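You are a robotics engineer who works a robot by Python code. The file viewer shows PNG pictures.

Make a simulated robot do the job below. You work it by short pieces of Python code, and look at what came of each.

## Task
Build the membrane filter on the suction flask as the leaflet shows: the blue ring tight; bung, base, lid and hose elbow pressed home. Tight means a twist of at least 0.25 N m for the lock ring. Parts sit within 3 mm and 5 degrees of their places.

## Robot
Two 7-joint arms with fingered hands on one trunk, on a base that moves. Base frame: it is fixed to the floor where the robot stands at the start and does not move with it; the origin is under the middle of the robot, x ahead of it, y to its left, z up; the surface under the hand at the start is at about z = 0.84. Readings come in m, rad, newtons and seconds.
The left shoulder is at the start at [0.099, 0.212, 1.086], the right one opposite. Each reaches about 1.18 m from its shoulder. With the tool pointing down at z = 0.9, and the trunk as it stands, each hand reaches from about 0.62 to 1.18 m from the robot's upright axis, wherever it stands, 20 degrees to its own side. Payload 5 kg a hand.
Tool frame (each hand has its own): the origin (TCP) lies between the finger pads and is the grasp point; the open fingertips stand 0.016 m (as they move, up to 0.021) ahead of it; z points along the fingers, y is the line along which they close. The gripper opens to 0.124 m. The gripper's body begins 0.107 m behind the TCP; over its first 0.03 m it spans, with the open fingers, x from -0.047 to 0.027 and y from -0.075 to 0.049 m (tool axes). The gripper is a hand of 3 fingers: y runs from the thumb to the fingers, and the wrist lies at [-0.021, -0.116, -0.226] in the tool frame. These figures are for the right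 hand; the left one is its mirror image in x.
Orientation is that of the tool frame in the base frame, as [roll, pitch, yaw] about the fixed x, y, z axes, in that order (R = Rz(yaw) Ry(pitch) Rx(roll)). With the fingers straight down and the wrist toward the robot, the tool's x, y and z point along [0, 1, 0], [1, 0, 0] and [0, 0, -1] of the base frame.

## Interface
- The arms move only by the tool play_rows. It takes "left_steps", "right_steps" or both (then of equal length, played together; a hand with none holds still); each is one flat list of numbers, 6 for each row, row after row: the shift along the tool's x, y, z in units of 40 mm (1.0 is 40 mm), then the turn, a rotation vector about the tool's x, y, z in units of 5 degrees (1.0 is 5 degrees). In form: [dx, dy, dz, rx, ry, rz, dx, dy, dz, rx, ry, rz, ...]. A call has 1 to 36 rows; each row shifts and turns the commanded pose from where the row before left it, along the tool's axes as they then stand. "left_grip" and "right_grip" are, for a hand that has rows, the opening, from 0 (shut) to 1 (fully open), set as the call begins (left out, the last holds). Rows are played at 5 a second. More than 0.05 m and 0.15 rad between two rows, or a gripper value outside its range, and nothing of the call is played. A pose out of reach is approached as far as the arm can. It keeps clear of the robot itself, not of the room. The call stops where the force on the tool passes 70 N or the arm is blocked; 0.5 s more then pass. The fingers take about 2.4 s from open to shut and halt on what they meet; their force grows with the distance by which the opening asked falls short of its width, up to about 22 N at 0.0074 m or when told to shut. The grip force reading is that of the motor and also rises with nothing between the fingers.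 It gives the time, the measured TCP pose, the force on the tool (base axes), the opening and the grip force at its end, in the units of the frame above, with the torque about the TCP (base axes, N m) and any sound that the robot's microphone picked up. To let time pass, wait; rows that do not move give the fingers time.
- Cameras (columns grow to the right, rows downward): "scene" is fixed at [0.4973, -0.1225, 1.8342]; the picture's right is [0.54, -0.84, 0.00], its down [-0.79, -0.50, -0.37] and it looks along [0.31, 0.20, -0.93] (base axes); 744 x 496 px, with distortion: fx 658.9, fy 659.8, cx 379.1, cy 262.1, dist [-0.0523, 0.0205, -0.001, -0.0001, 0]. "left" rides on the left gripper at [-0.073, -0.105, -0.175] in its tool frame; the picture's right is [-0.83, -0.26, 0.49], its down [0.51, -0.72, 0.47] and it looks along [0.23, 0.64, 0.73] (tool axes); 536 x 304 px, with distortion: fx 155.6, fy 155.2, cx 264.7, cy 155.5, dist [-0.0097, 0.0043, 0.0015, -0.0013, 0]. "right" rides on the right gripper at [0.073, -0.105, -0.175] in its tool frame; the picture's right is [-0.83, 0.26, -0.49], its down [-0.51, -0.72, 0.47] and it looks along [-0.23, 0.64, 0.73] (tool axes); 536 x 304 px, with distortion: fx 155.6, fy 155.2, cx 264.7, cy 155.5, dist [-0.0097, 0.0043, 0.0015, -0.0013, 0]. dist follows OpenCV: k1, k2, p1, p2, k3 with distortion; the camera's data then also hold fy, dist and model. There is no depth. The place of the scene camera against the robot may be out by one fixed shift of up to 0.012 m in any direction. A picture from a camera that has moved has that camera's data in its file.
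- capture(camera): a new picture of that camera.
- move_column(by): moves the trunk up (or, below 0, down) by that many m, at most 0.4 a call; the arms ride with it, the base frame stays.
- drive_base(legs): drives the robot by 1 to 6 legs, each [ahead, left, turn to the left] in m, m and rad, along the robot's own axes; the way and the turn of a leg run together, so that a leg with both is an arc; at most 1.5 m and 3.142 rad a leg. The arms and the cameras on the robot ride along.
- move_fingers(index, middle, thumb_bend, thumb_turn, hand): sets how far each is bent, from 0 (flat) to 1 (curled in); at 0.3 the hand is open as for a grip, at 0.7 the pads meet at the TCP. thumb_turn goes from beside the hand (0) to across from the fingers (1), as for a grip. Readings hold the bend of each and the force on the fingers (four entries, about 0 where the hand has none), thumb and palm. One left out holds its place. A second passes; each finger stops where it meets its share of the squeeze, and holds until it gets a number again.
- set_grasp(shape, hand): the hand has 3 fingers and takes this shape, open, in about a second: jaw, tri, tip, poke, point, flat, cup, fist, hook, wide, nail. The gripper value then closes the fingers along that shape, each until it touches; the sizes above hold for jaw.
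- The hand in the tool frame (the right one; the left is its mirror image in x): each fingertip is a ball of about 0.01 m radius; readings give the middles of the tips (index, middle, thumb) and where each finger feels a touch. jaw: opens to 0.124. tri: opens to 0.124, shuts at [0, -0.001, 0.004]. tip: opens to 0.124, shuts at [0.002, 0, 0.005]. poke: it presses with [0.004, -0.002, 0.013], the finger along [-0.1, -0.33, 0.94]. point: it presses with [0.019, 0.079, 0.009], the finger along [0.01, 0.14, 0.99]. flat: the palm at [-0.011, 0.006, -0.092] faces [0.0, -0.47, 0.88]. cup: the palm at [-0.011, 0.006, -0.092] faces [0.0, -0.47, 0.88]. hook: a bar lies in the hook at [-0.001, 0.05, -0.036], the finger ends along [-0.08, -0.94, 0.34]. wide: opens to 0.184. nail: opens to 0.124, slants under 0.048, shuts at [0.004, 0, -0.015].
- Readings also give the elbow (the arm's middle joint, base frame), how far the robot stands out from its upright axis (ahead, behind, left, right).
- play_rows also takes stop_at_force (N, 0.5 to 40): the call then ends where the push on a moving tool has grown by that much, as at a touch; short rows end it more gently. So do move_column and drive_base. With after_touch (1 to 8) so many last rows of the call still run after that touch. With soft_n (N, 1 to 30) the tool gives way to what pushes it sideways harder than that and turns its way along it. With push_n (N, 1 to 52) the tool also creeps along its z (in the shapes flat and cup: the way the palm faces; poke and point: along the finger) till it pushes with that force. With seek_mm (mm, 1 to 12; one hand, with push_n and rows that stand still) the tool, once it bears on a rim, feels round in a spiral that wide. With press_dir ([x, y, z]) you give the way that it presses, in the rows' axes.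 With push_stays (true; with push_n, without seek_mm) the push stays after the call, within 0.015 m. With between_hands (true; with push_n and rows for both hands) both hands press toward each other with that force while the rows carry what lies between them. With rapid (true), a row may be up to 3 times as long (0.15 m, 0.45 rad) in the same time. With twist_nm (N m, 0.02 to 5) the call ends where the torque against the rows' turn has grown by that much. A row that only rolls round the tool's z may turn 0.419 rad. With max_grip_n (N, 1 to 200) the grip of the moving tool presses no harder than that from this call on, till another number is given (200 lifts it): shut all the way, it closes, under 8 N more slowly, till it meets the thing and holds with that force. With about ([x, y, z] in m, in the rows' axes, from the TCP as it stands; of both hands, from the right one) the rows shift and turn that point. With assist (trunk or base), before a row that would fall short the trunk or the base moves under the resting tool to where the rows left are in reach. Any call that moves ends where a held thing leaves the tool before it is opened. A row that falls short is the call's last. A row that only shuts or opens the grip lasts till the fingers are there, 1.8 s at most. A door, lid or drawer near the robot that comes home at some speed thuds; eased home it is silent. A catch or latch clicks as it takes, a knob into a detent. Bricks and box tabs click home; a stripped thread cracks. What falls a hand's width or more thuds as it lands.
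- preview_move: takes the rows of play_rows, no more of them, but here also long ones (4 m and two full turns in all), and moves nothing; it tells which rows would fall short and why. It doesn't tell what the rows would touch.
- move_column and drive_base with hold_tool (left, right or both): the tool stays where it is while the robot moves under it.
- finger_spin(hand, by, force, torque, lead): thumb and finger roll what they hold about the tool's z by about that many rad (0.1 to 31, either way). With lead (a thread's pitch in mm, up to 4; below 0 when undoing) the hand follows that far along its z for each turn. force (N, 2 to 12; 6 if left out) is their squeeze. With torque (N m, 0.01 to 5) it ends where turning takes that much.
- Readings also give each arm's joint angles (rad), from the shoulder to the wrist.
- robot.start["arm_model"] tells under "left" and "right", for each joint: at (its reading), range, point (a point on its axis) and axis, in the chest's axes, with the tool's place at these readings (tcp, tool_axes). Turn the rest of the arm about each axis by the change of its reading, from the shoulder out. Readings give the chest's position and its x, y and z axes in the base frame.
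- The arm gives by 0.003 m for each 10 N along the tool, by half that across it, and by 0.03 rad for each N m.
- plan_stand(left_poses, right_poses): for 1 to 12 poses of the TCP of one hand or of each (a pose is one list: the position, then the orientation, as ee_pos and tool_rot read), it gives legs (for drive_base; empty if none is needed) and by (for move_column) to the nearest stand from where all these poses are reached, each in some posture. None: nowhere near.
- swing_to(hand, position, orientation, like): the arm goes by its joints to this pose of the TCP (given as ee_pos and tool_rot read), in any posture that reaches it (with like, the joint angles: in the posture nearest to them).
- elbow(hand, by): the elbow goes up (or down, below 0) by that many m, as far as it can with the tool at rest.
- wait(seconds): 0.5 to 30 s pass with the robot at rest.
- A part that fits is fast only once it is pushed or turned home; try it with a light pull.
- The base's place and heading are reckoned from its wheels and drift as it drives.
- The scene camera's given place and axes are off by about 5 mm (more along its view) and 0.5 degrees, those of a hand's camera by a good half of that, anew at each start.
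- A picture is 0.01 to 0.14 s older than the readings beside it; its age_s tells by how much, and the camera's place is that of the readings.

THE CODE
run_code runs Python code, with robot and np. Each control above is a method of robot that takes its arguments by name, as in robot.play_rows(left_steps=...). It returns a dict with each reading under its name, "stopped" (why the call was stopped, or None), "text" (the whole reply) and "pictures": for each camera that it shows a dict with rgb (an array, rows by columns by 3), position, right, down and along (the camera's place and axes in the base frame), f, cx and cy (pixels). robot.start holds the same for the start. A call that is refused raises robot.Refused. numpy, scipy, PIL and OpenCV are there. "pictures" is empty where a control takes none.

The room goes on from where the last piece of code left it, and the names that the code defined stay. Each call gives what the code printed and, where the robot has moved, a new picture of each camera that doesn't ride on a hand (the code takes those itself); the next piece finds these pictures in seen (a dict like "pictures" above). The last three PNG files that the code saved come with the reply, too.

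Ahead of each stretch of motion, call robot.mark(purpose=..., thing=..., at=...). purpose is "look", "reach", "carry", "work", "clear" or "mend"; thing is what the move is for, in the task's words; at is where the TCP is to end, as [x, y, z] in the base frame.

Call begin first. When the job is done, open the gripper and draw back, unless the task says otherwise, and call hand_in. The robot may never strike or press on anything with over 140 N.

Request:
begin()

```text
The code runs in /workdir/runs/start0.
time_s: 0.0
left_ee_pos: [0.6954, 0.3367, 1.1066]
left_tool_rot: [3.141, 0.0, 1.571]
left_ft_force: [0.1, 0.1, -0.4]
left_ft_torque: [-0.04, -0.01, -0.01]
left_gripper_width: 0.1237
left_grasp_force: 0.0
left_shape: jaw
left_bend: [0.3, 0.3, 0.3, 0.97]
left_finger forces: [0.0, 0.0, 0.0, 0.0, 0.0, 0.1]
left_fingertips: [[-0.009, 0.0711, 0.0044], [0.0156, 0.071, 0.005], [-0.0002, -0.0724, 0.0013]]
left_joint angles: [1.772, 0.866, -0.36, 1.995, 1.072, -2.011, 0.616]
left_elbow: [0.4039, 0.5672, 0.985]
right_ee_pos: [0.6492, -0.2418, 1.2158]
right_tool_rot: [-3.14, 0.0, 1.572]
right_ft_force: [0.1, -1.1, 0.1]
right_ft_torque: [-0.01, -0.05, 0.05]
right_gripper_width: 0.1234
right_grasp_force: 0.2
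right_shape: jaw
right_bend: [0.3, 0.3, 0.3, 0.97]
right_finger forces: [0.1, 0.0, 0.0, 0.1, 0.1, 0.0]
right_fingertips: [[0.0088, 0.0707, 0.004], [-0.0158, 0.0726, 0.0053], [0.0002, -0.0715, 0.0027]]
right_joint angles: [2.267, 0.871, -0.77, 1.984, -1.794, 2.009, -2.227]
right_elbow: [0.4234, -0.563, 1.1326]
trunk travel left (down, up): [-0.275, 0.288]
robot x, y, heading: [-0.0024, 0.0032, 0.006]
stands out: [0.791, 0.297, 0.665, 0.658]
chest position: [0.0829, 0.0, 1.0981]
chest axes: [[0.8074, 0.0, -0.59], [0.0, 1.0, 0.0], [0.59, 0.0, 0.8074]]
at 0 s; pictures: scene
```

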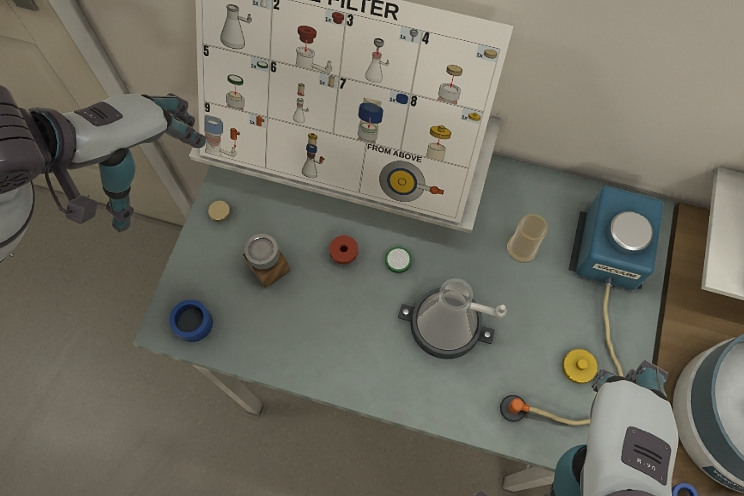

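```python
from PIL import Image
import cv2, json
print(robot.start.keys())
print({k:v for k,v in robot.start.items() if k not in('pictures','text')})
p=robot.start['pictures']['scene']
print({k:v for k,v in p.items() if k!='rgb'})
im=Image.fromarray(p['rgb'])
im.crop((185,0,525,240)).resize((1700,1200),Image.LANCZOS).save('leaf.png')
for c in('left','right'):
    r=robot.capture(camera=c)
    q=r['pictures'][c]
    print({k:v for k,v in q.items() if k!='rgb'})
    Image.fromarray(q['rgb']).resize((1608,912),Image.LANCZOS).save(c+'.png')
```

```text
dict_keys(['stopped', 'text', 'time_s', 'left_ee_pos', 'left_tool_rot', 'left_ft_force', 'left_ft_torque', 'left_gripper_width', 'left_grasp_force', 'left_shape', 'left_bend', 'left_finger forces', 'left_fingertips', 'left_joint angles', 'left_elbow', 'right_ee_pos', 'right_tool_rot', 'right_ft_force', 'right_ft_torque', 'right_gripper_width', 'right_grasp_force', 'right_shape', 'right_bend', 'right_finger forces', 'right_fingertips', 'right_joint angles', 'right_elbow', 'trunk travel left (down, up)', 'robot x, y, heading', 'stands out', 'chest position', 'chest axes', 'pictures', 'arm_model'])
{'stopped': None, 'time_s': 0.0, 'left_ee_pos': [0.6954, 0.3367, 1.1066], 'left_tool_rot': [3.141, 0.0, 1.571], 'left_ft_force': [0.1, 0.1, -0.4], 'left_ft_torque': [-0.04, -0.01, -0.01], 'left_gripper_width': 0.1237, 'left_grasp_force': 0.0, 'left_shape': 'jaw', 'left_bend': [0.3, 0.3, 0.3, 0.97], 'left_finger forces': [0.0, 0.0, 0.0, 0.0, 0.0, 0.1], 'left_fingertips': [[-0.009, 0.0711, 0.0044], [0.0156, 0.071, 0.005], [-0.0002, -0.0724, 0.0013]], 'left_joint angles': [1.772, 0.866, -0.36, 1.995, 1.072, -2.011, 0.616], 'left_elbow': [0.4039, 0.5672, 0.985], 'right_ee_pos': [0.6492, -0.2418, 1.2158], 'right_tool_rot': [-3.14, 0.0, 1.572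], 'right_ft_force': [0.1, -1.1, 0.1], 'right_ft_torque': [-0.01, -0.05, 0.05], 'right_gripper_width': 0.1234, 'right_grasp_force': 0.2, 'right_shape': 'jaw', 'right_bend': [0.3, 0.3, 0.3, 0.97], 'right_finger forces': [0.1, 0.0, 0.0, 0.1, 0.1, 0.0], 'right_fingertips': [[0.0088, 0.0707, 0.004], [-0.0158, 0.0726, 0.0053], [0.0002, -0.0715, 0.0027]], 'right_joint angles': [2.267, 0.871, -0.77, 1.984, -1.794, 2.009, -2.227], 'right_elbow': [0.4234, -0.563, 1.1326], 'trunk travel left (down, up)': [-0.275, 0.288], 'robot x, y, heading': [-0.0024, 0.0032, 0.006], 'stands out': [0.791, 0.297, 0.665, 0.658], 'chest position': [0.0829, 0.0, 1.0981], 'chest axes': [[0.8074, 0.0, -0.59], [0.0, 1.0, 0.0], [0.59, 0.0, 0.8074]], 'arm_model': {'left': {'at': [1.77221, 0.86621, -0.36024, 1.99543, 1.07181, -2.0101, 0.61523], 'range': [[-1.15192, 2.96706], [-0.40143, 2.56563], [-2.56563, 2.56563], [0.03491, 2.51327], [-2.86234, 2.86234], [-2.00713, 2.00713], [-3.00197, 3.00197]], 'point': [[0.02, 0.1279, 0.0], [0.02, 0.2117, 0.0], [0.1111, 0.3211, 0.0186], [0.3263, 0.568, 0.0969], [0.321, 0.5158, 0.2329], [0.2633, 0.3591, 0.4824], [0.3159, 0.3591, 0.4665]], 'axis': [[0.0, -1.0, 0.0], [-0.2001, 0.0, 0.9798], [-0.6346, -0.7619, -0.1296], [0.7691, -0.6061, -0.2027], [0.1923, 0.522, -0.831], [-0.1671, -0.817, -0.5519], [-0.957, -0.0002, 0.2901]], 'slides': [False, False, False, False, False, False, False], 'tcp': [0.4898, 0.3377, 0.3686], 'tool_axes': [[-0.0004, 1.0, -0.0006], [0.8076, 0.0006, 0.5897], [0.5897, -0.0002, -0.8076]]}, 'right': {'at': [2.26683, 0.87109, -0.76899, 1.98374, -1.79333, 2.0094, -2.22739], 'range': [[-1.15192, 2.96706], [-0.40143, 2.56563], [-2.56563, 2.56563], [0.03491, 2.51327], [-2.86234, 2.86234], [-2.00713, 2.00713], [-3.00197, 3.00197]], 'point': [[0.02, -0.128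, 0.0], [0.02, -0.2117, 0.0], [0.0909, -0.3215, 0.0593], [0.2545, -0.5616, 0.2296], [0.2352, -0.479, 0.3481], [0.1612, -0.2636, 0.5439], [0.2139, -0.2636, 0.528]], 'axis': [[0.0, -1.0, 0.0], [0.6412, 0.0, -0.7674], [0.4942, -0.765, 0.4129], [-0.8678, -0.4628, 0.1812], [-0.2463, 0.7172, 0.6519], [-0.2294, 0.6103, -0.7582], [0.9571, 0.0, -0.2897]], 'slides': [False, False, False, False, False, False, False], 'tcp': [0.3878, -0.2423, 0.4302], 'tool_axes': [[0.0, 1.0, -0.0002], [0.8073, 0.0001, 0.5901], [0.5901, -0.0001, -0.8073]]}}}
{'position': array([ 0.4973, -0.1225,  1.8342]), 'right': array([ 0.5352, -0.8447,  0.    ]), 'down': array([-0.7861, -0.498 , -0.3662]), 'along': array([ 0.3093,  0.196 , -0.9305]), 'f': 658.9, 'cx': 379.1, 'cy': 262.1, 'fy': 659.8, 'dist': array([-0.0523,  0.0205, -0.001 , -0.0001,  0.    ]), 'model': 'radial', 'age_s': 0.039}
{'position': array([0.59  , 0.2633, 1.2806]), 'right': array([-0.261 , -0.8308, -0.4916]), 'down': array([-0.7222,  0.5059, -0.4717]), 'along': array([ 0.6406,  0.232 , -0.7321]), 'f': 155.6, 'cx': 264.7, 'cy': 155.5, 'fy': 155.2, 'dist': array([-0.0097,  0.0043,  0.0015, -0.0013,  0.    ]), 'model': 'radial', 'age_s': 0.013}
{'position': array([ 0.5452, -0.1689,  1.3926]), 'right': array([ 0.2628, -0.8299,  0.492 ]), 'down': array([-0.7211, -0.5077, -0.4715]), 'along': array([ 0.6411, -0.2309, -0.7319]), 'f': 155.6, 'cx': 264.7, 'cy': 155.5, 'fy': 155.2, 'dist': array([-0.0097,  0.0043,  0.0015, -0.0013,  0.    ]), 'model': 'radial', 'age_s': 0.03}
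at 0 s; pictures: leaf.png, left.png, right.png
```

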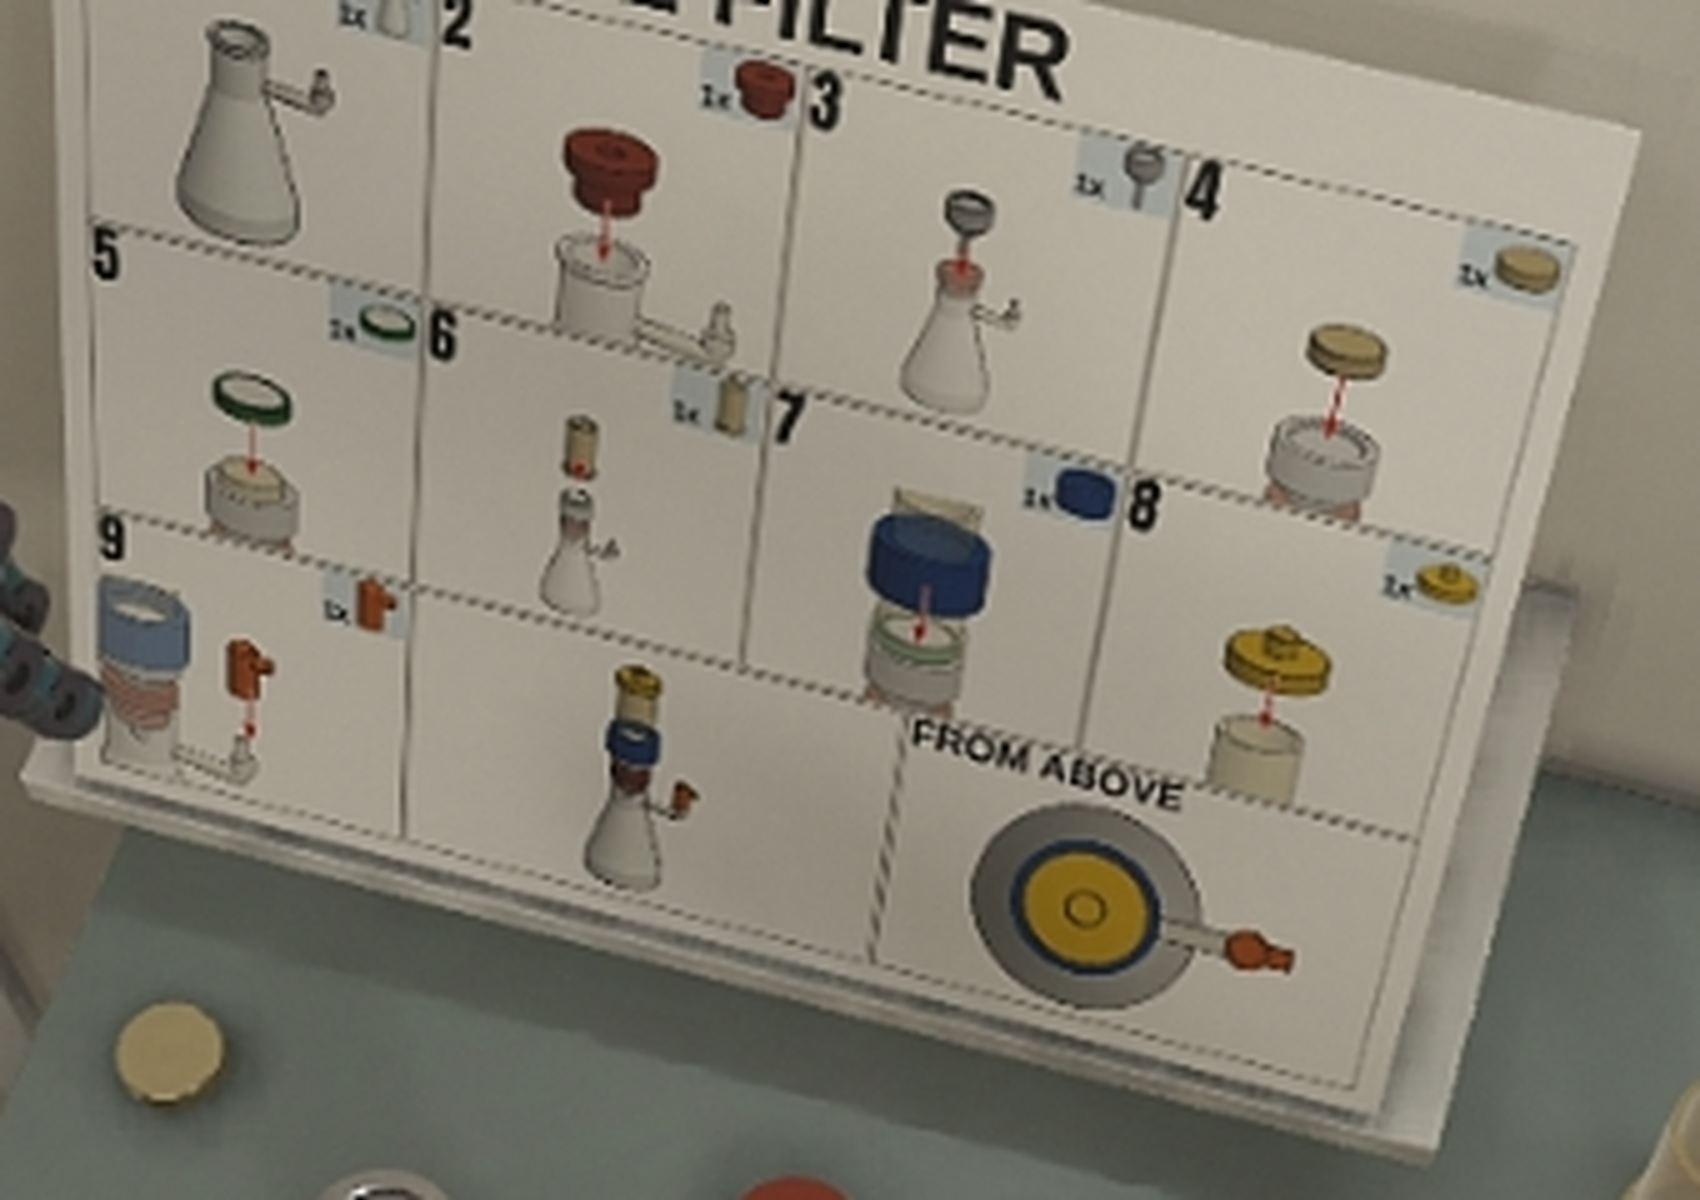

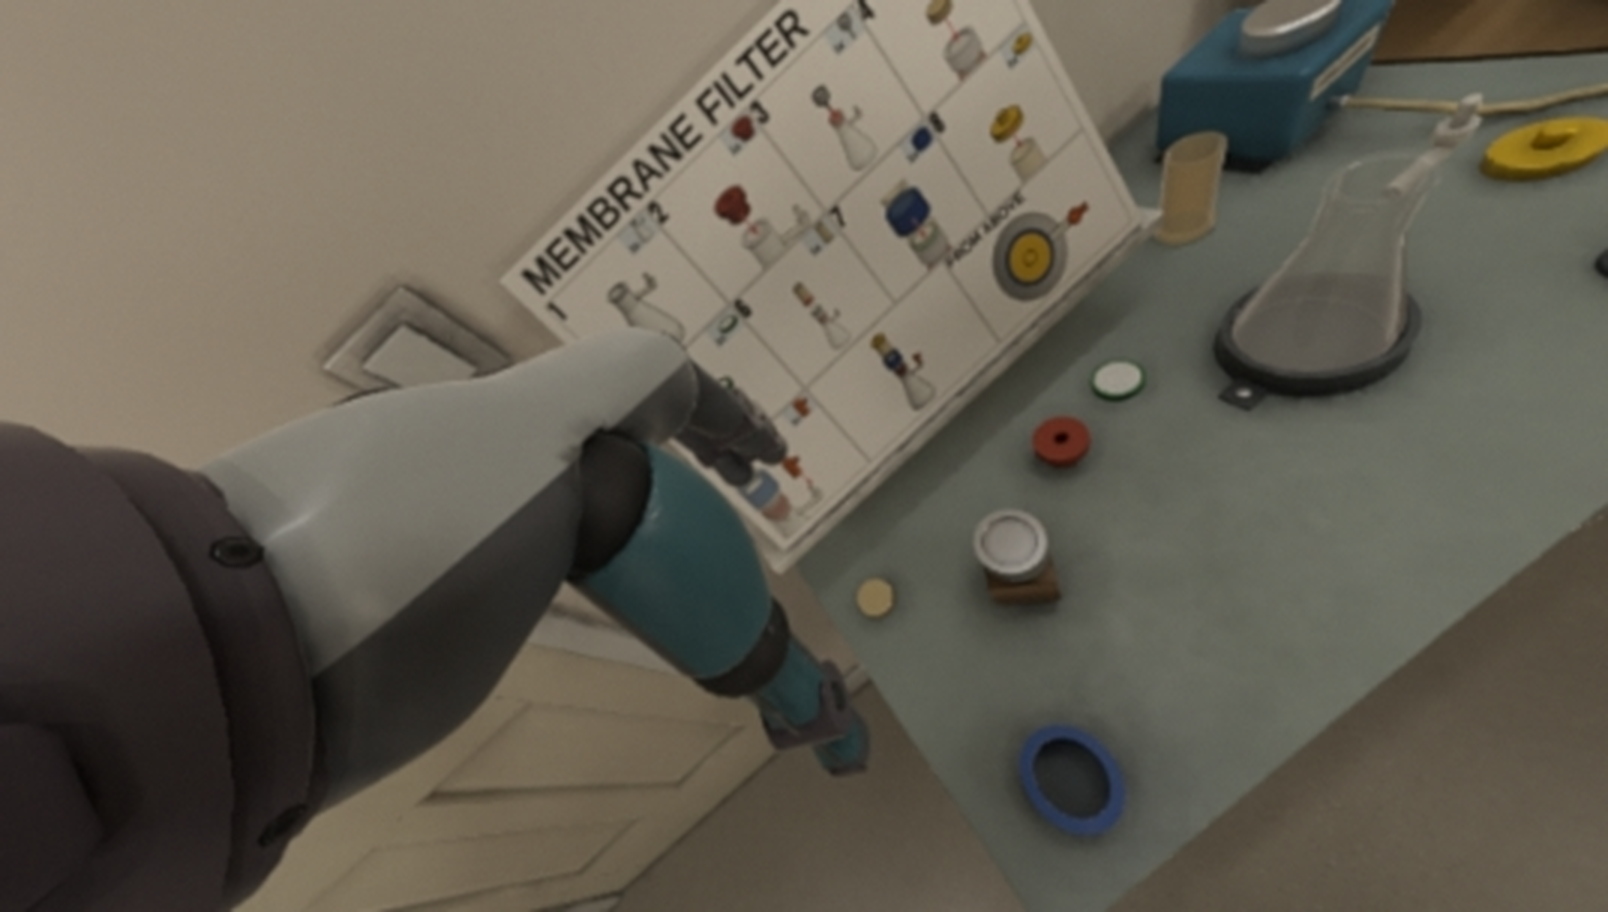

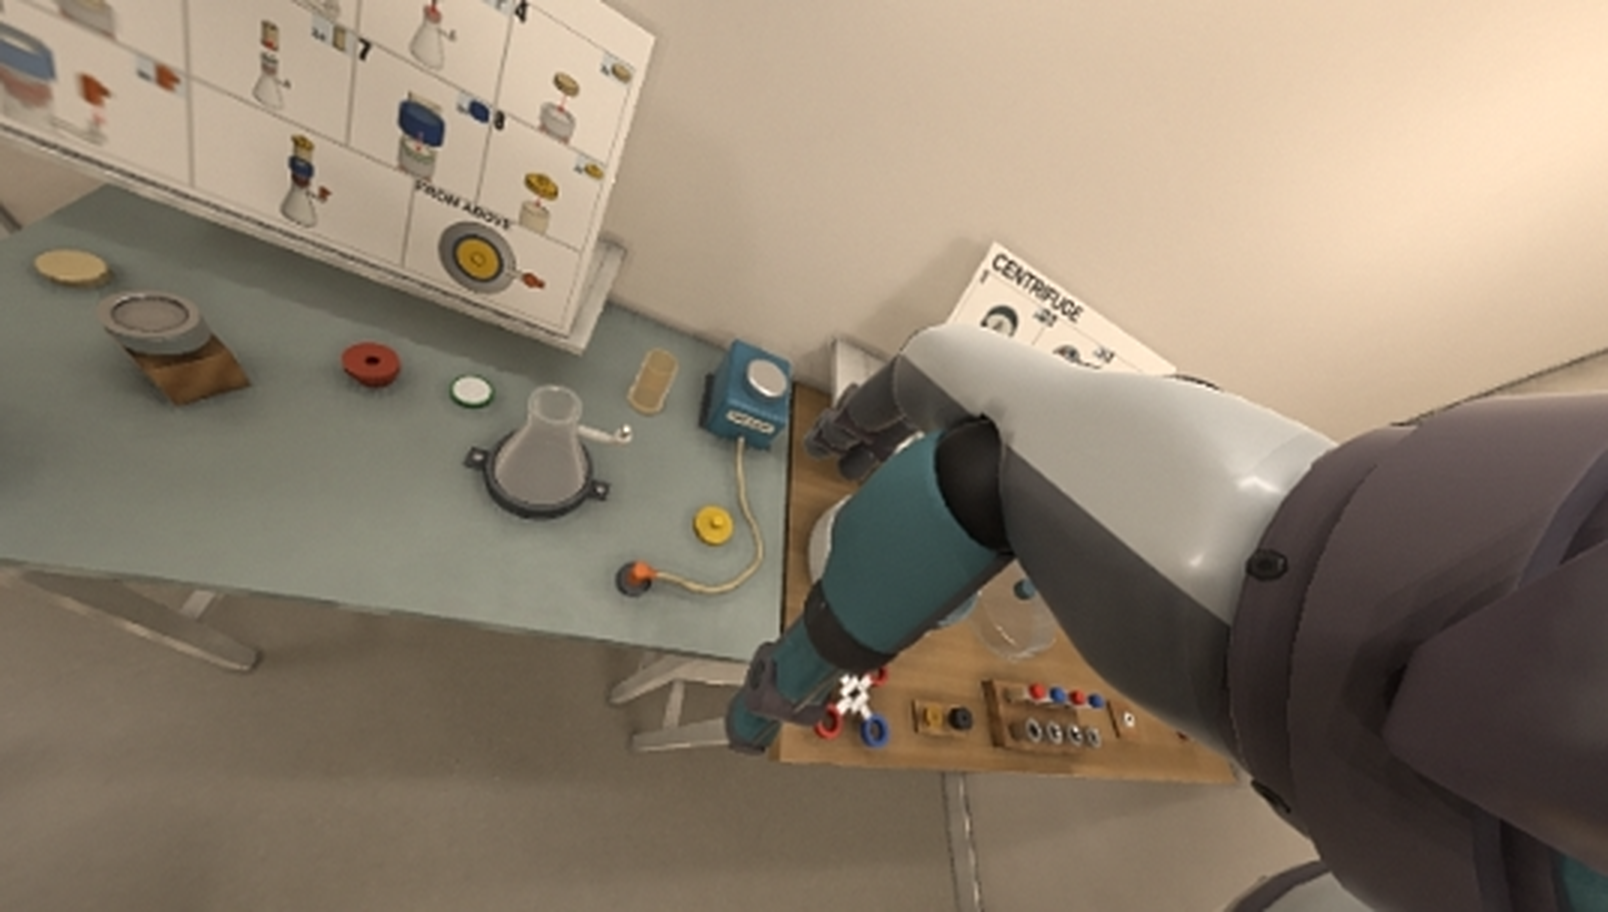

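```python
def cap(c,n=1):
    qs=[robot.capture(camera=c)['pictures'][c] for _ in range(n)]
    q=dict(qs[-1]); q['rgb']=np.mean([x['rgb'].astype(float) for x in qs],0).round().astype(np.uint8)
    return q
S0=cap('scene',6); L0=cap('left',6); R0=cap('right',6)
a=robot.capture(camera='scene')['pictures']['scene']['rgb'].astype(float)
print(np.abs(a-S0['rgb']).mean())
from PIL import ImageDraw
def zoom(q,box,k,name=None,grid=10,pts=None,gain=1.0):
    x0,y0,x1,y1=box
    arr=np.clip(q['rgb'].astype(float)*gain,0,255).astype(np.uint8)
    im=Image.fromarray(arr).crop(box).resize(((x1-x0)*k,(y1-y0)*k),Image.BICUBIC)
    d=ImageDraw.Draw(im)
    if grid:
        for x in range((x0//grid+1)*grid,x1,grid):
            X=(x-x0+.5)*k; d.line([(X,0),(X,8)],fill=(255,255,0)); d.text((X+2,8),str(x),fill=(255,255,0))
        for y in range((y0//grid+1)*grid,y1,grid):
            Y=(y-y0+.5)*k; d.line([(0,Y),(8,Y)],fill=(255,255,0)); d.text((10,Y-5),str(y),fill=(255,255,0))
    if pts is not None:
        for P in pts:
            P=np.atleast_2d(P)
            for u,v in P:
                X=(u-x0+.5)*k;Y=(v-y0+.5)*k
                d.ellipse([X-1,Y-1,X+1,Y+1],fill=(0,255,255))
    if name: im.save(name)
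    return im
zoom(S0,(160,185,310,350),8,'a.png',gain=1.3)
zoom(S0,(315,220,520,370),8,'b.png',gain=1.3)
zoom(S0,(485,195,680,435),6,'c.png',gain=1.3)
```

```text
0.6199768398080703
at 0 s; pictures: a.png, b.png, c.png
```

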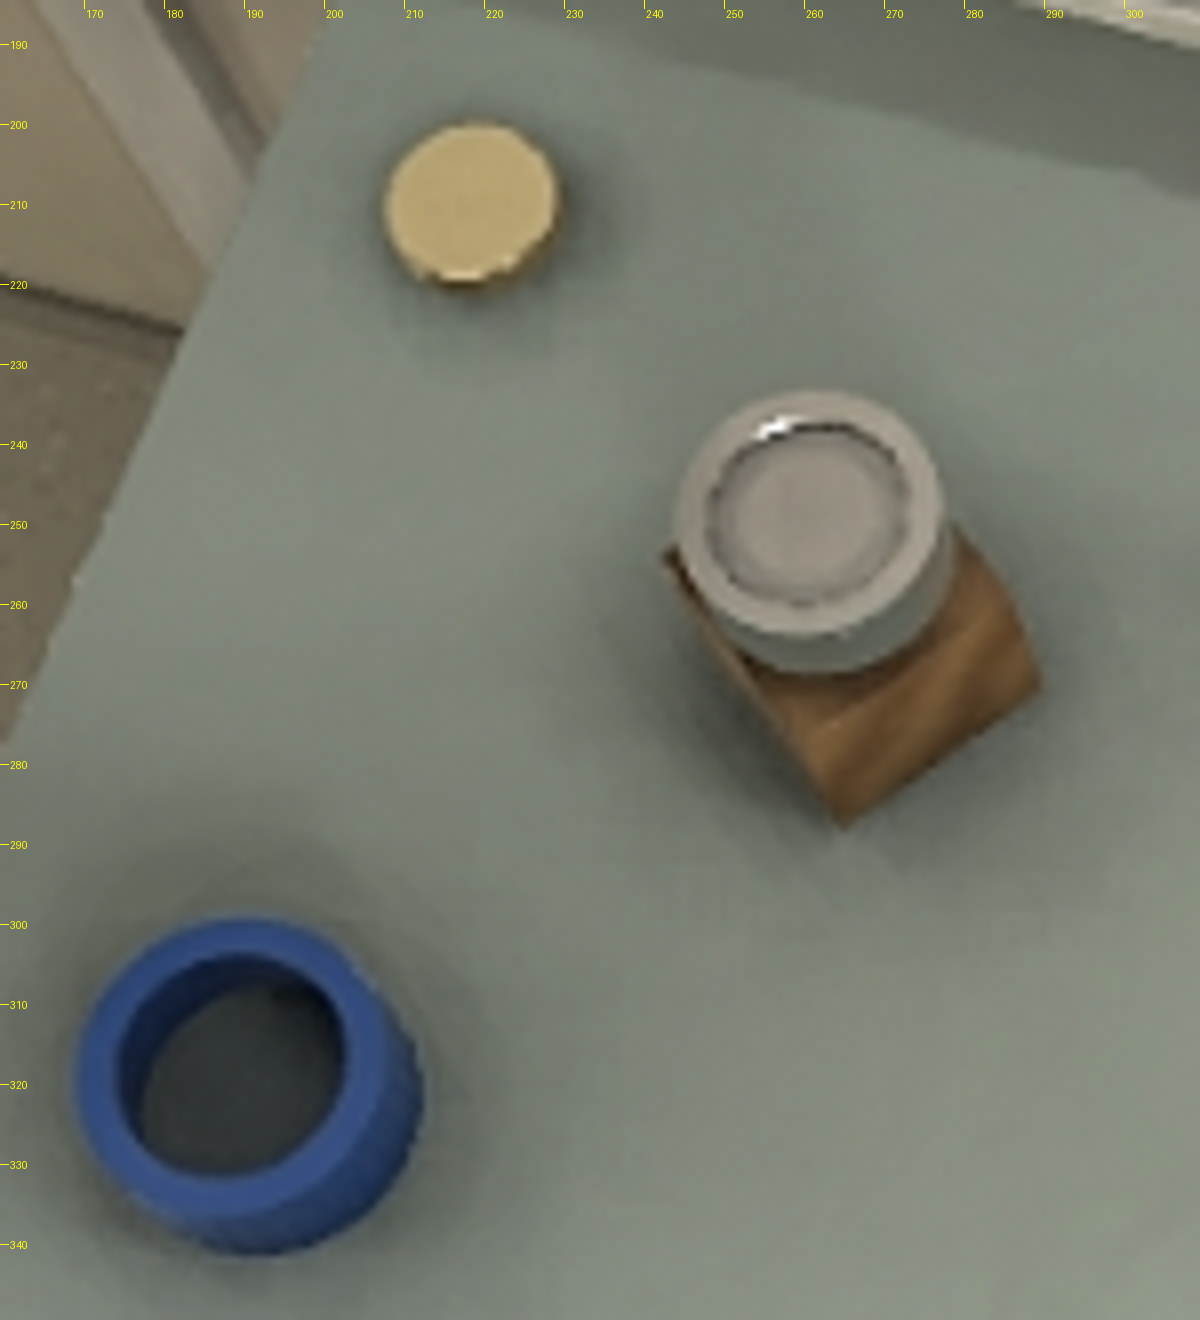

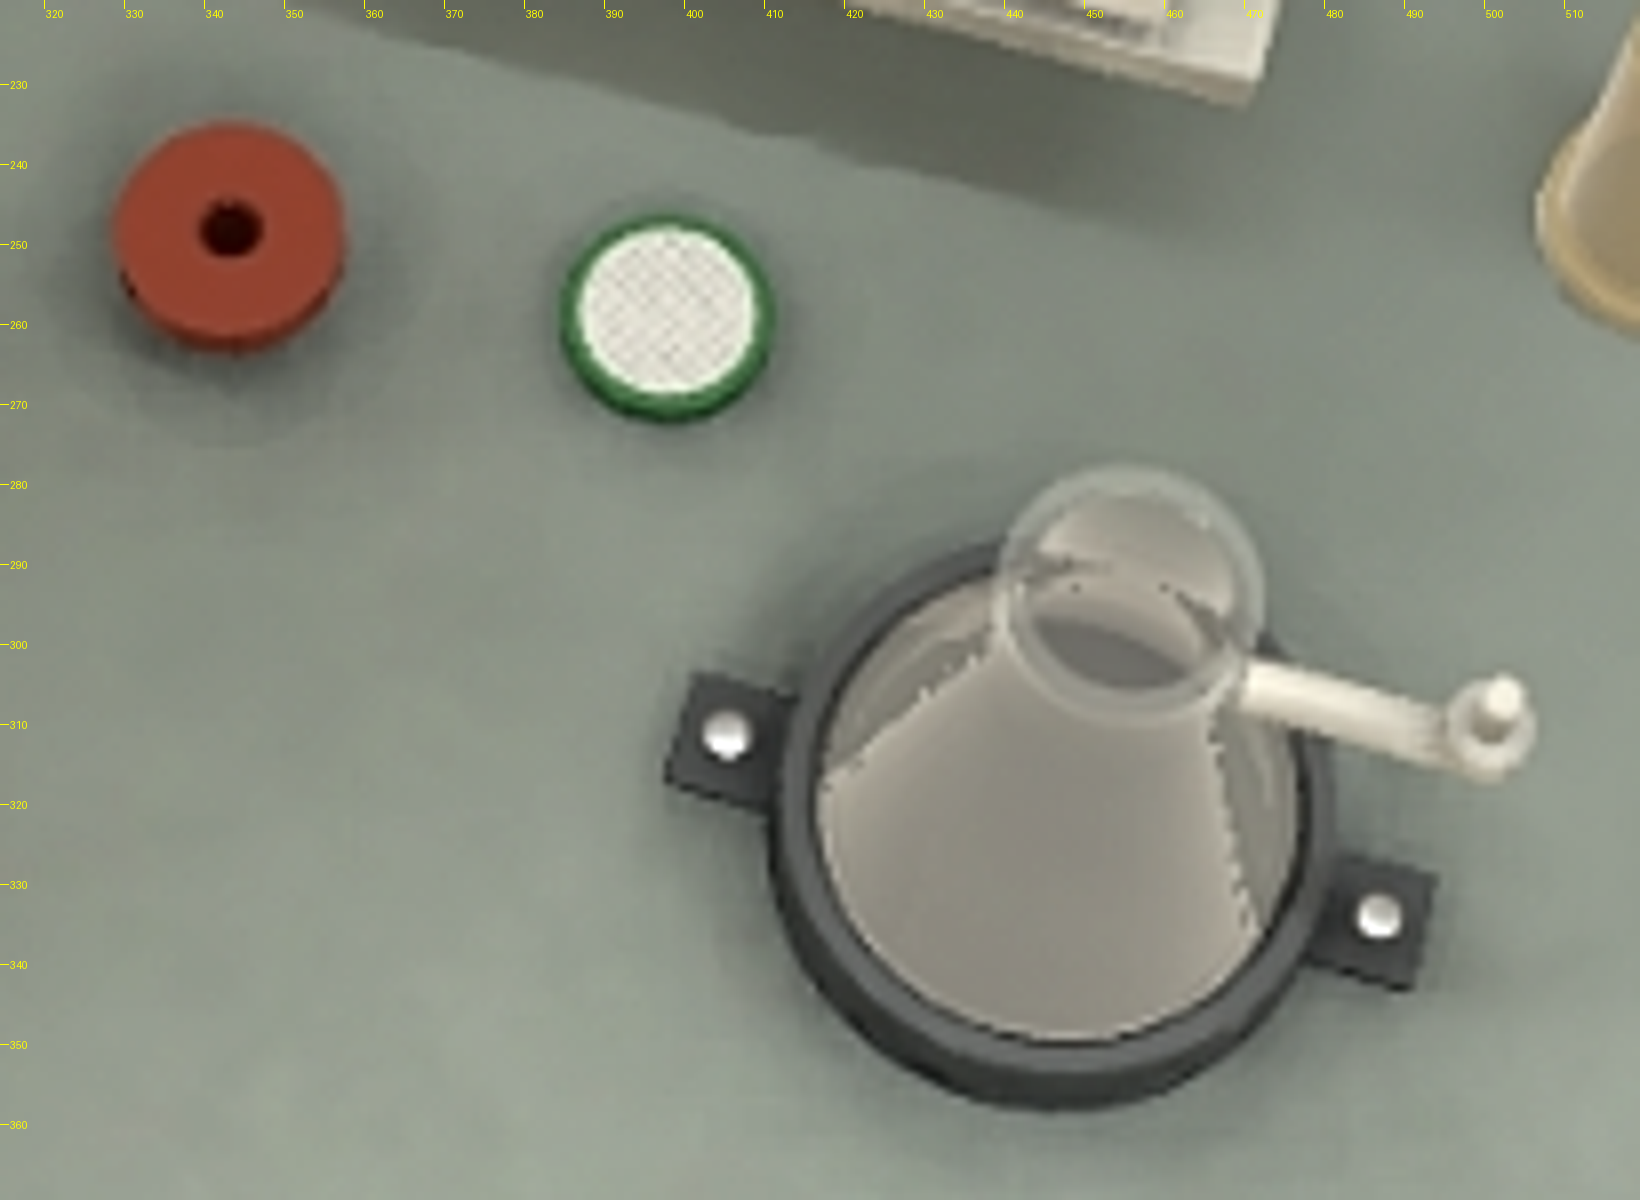

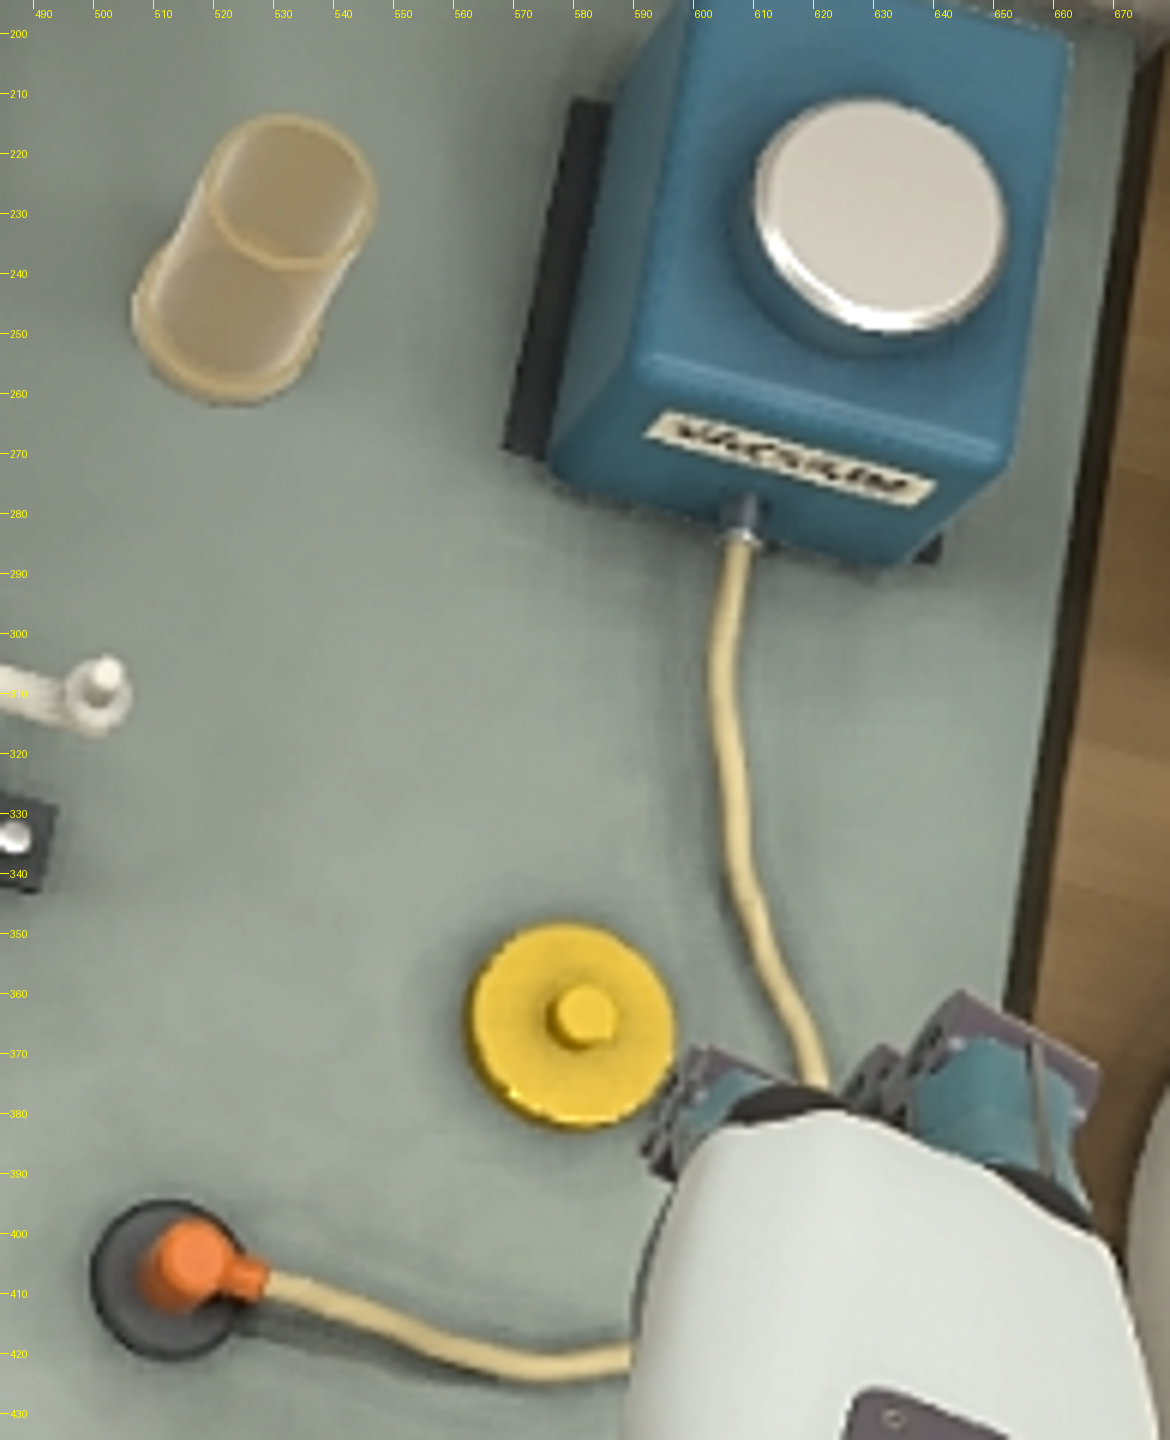

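```python
def camK(q):
    K=np.array([[q['f'],0,q['cx']],[0,q['fy'],q['cy']],[0,0,1.]])
    Rc=np.array([q['right'],q['down'],q['along']],float)
    return K,Rc,np.array(q['position'],float),np.array(q['dist'],float)
def proj(q,P):
    K,Rc,C,D=camK(q)
    P=np.atleast_2d(np.array(P,float))
    X=(P-C)@Rc.T
    x=X[:,0]/X[:,2];y=X[:,1]/X[:,2];r2=x*x+y*y
    f=1+D[0]*r2+D[1]*r2**2+D[4]*r2**3
    xd=x*f+2*D[2]*x*y+D[3]*(r2+2*x*x); yd=y*f+D[2]*(r2+2*y*y)+2*D[3]*x*y
    return np.stack([K[0,0]*xd+K[0,2],K[1,1]*yd+K[1,2]],1)
def ray(q,uv):
    K,Rc,C,D=camK(q)
    n=cv2.undistortPointsIter(np.array(uv,float).reshape(-1,1,2),K,D,None,None,(cv2.TERM_CRITERIA_COUNT|cv2.TERM_CRITERIA_EPS,50,1e-10)).reshape(-1,2)
    d=np.c_[n,np.ones(len(n))]@Rc
    return C,d/np.linalg.norm(d,axis=1,keepdims=True)
def onz(q,uv,z):
    C,d=ray(q,uv); P=C+d*((z-C[2])/d[:,2])[:,None]
    return P[0] if len(P)==1 else P
def tri(obs):
    A=np.zeros((3,3));b=np.zeros(3)
    for q,uv in obs:
        C,d=ray(q,uv);d=d[0];M=np.eye(3)-np.outer(d,d);A+=M;b+=M@C
    P=np.linalg.solve(A,b)
    return P,[np.round(proj(q,P)[0]-uv,1) for q,uv in obs]
np.set_printoptions(precision=4,suppress=True,linewidth=160)
zoom(L0,(270,110,400,290),8,'a.png',gain=1.4)
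zoom(L0,(370,10,536,145),9,'b.png',gain=1.4)
zoom(R0,(0,70,270,210),7,'c.png',gain=1.1)
```

```text
at 0 s; pictures: a.png, b.png, c.png
```

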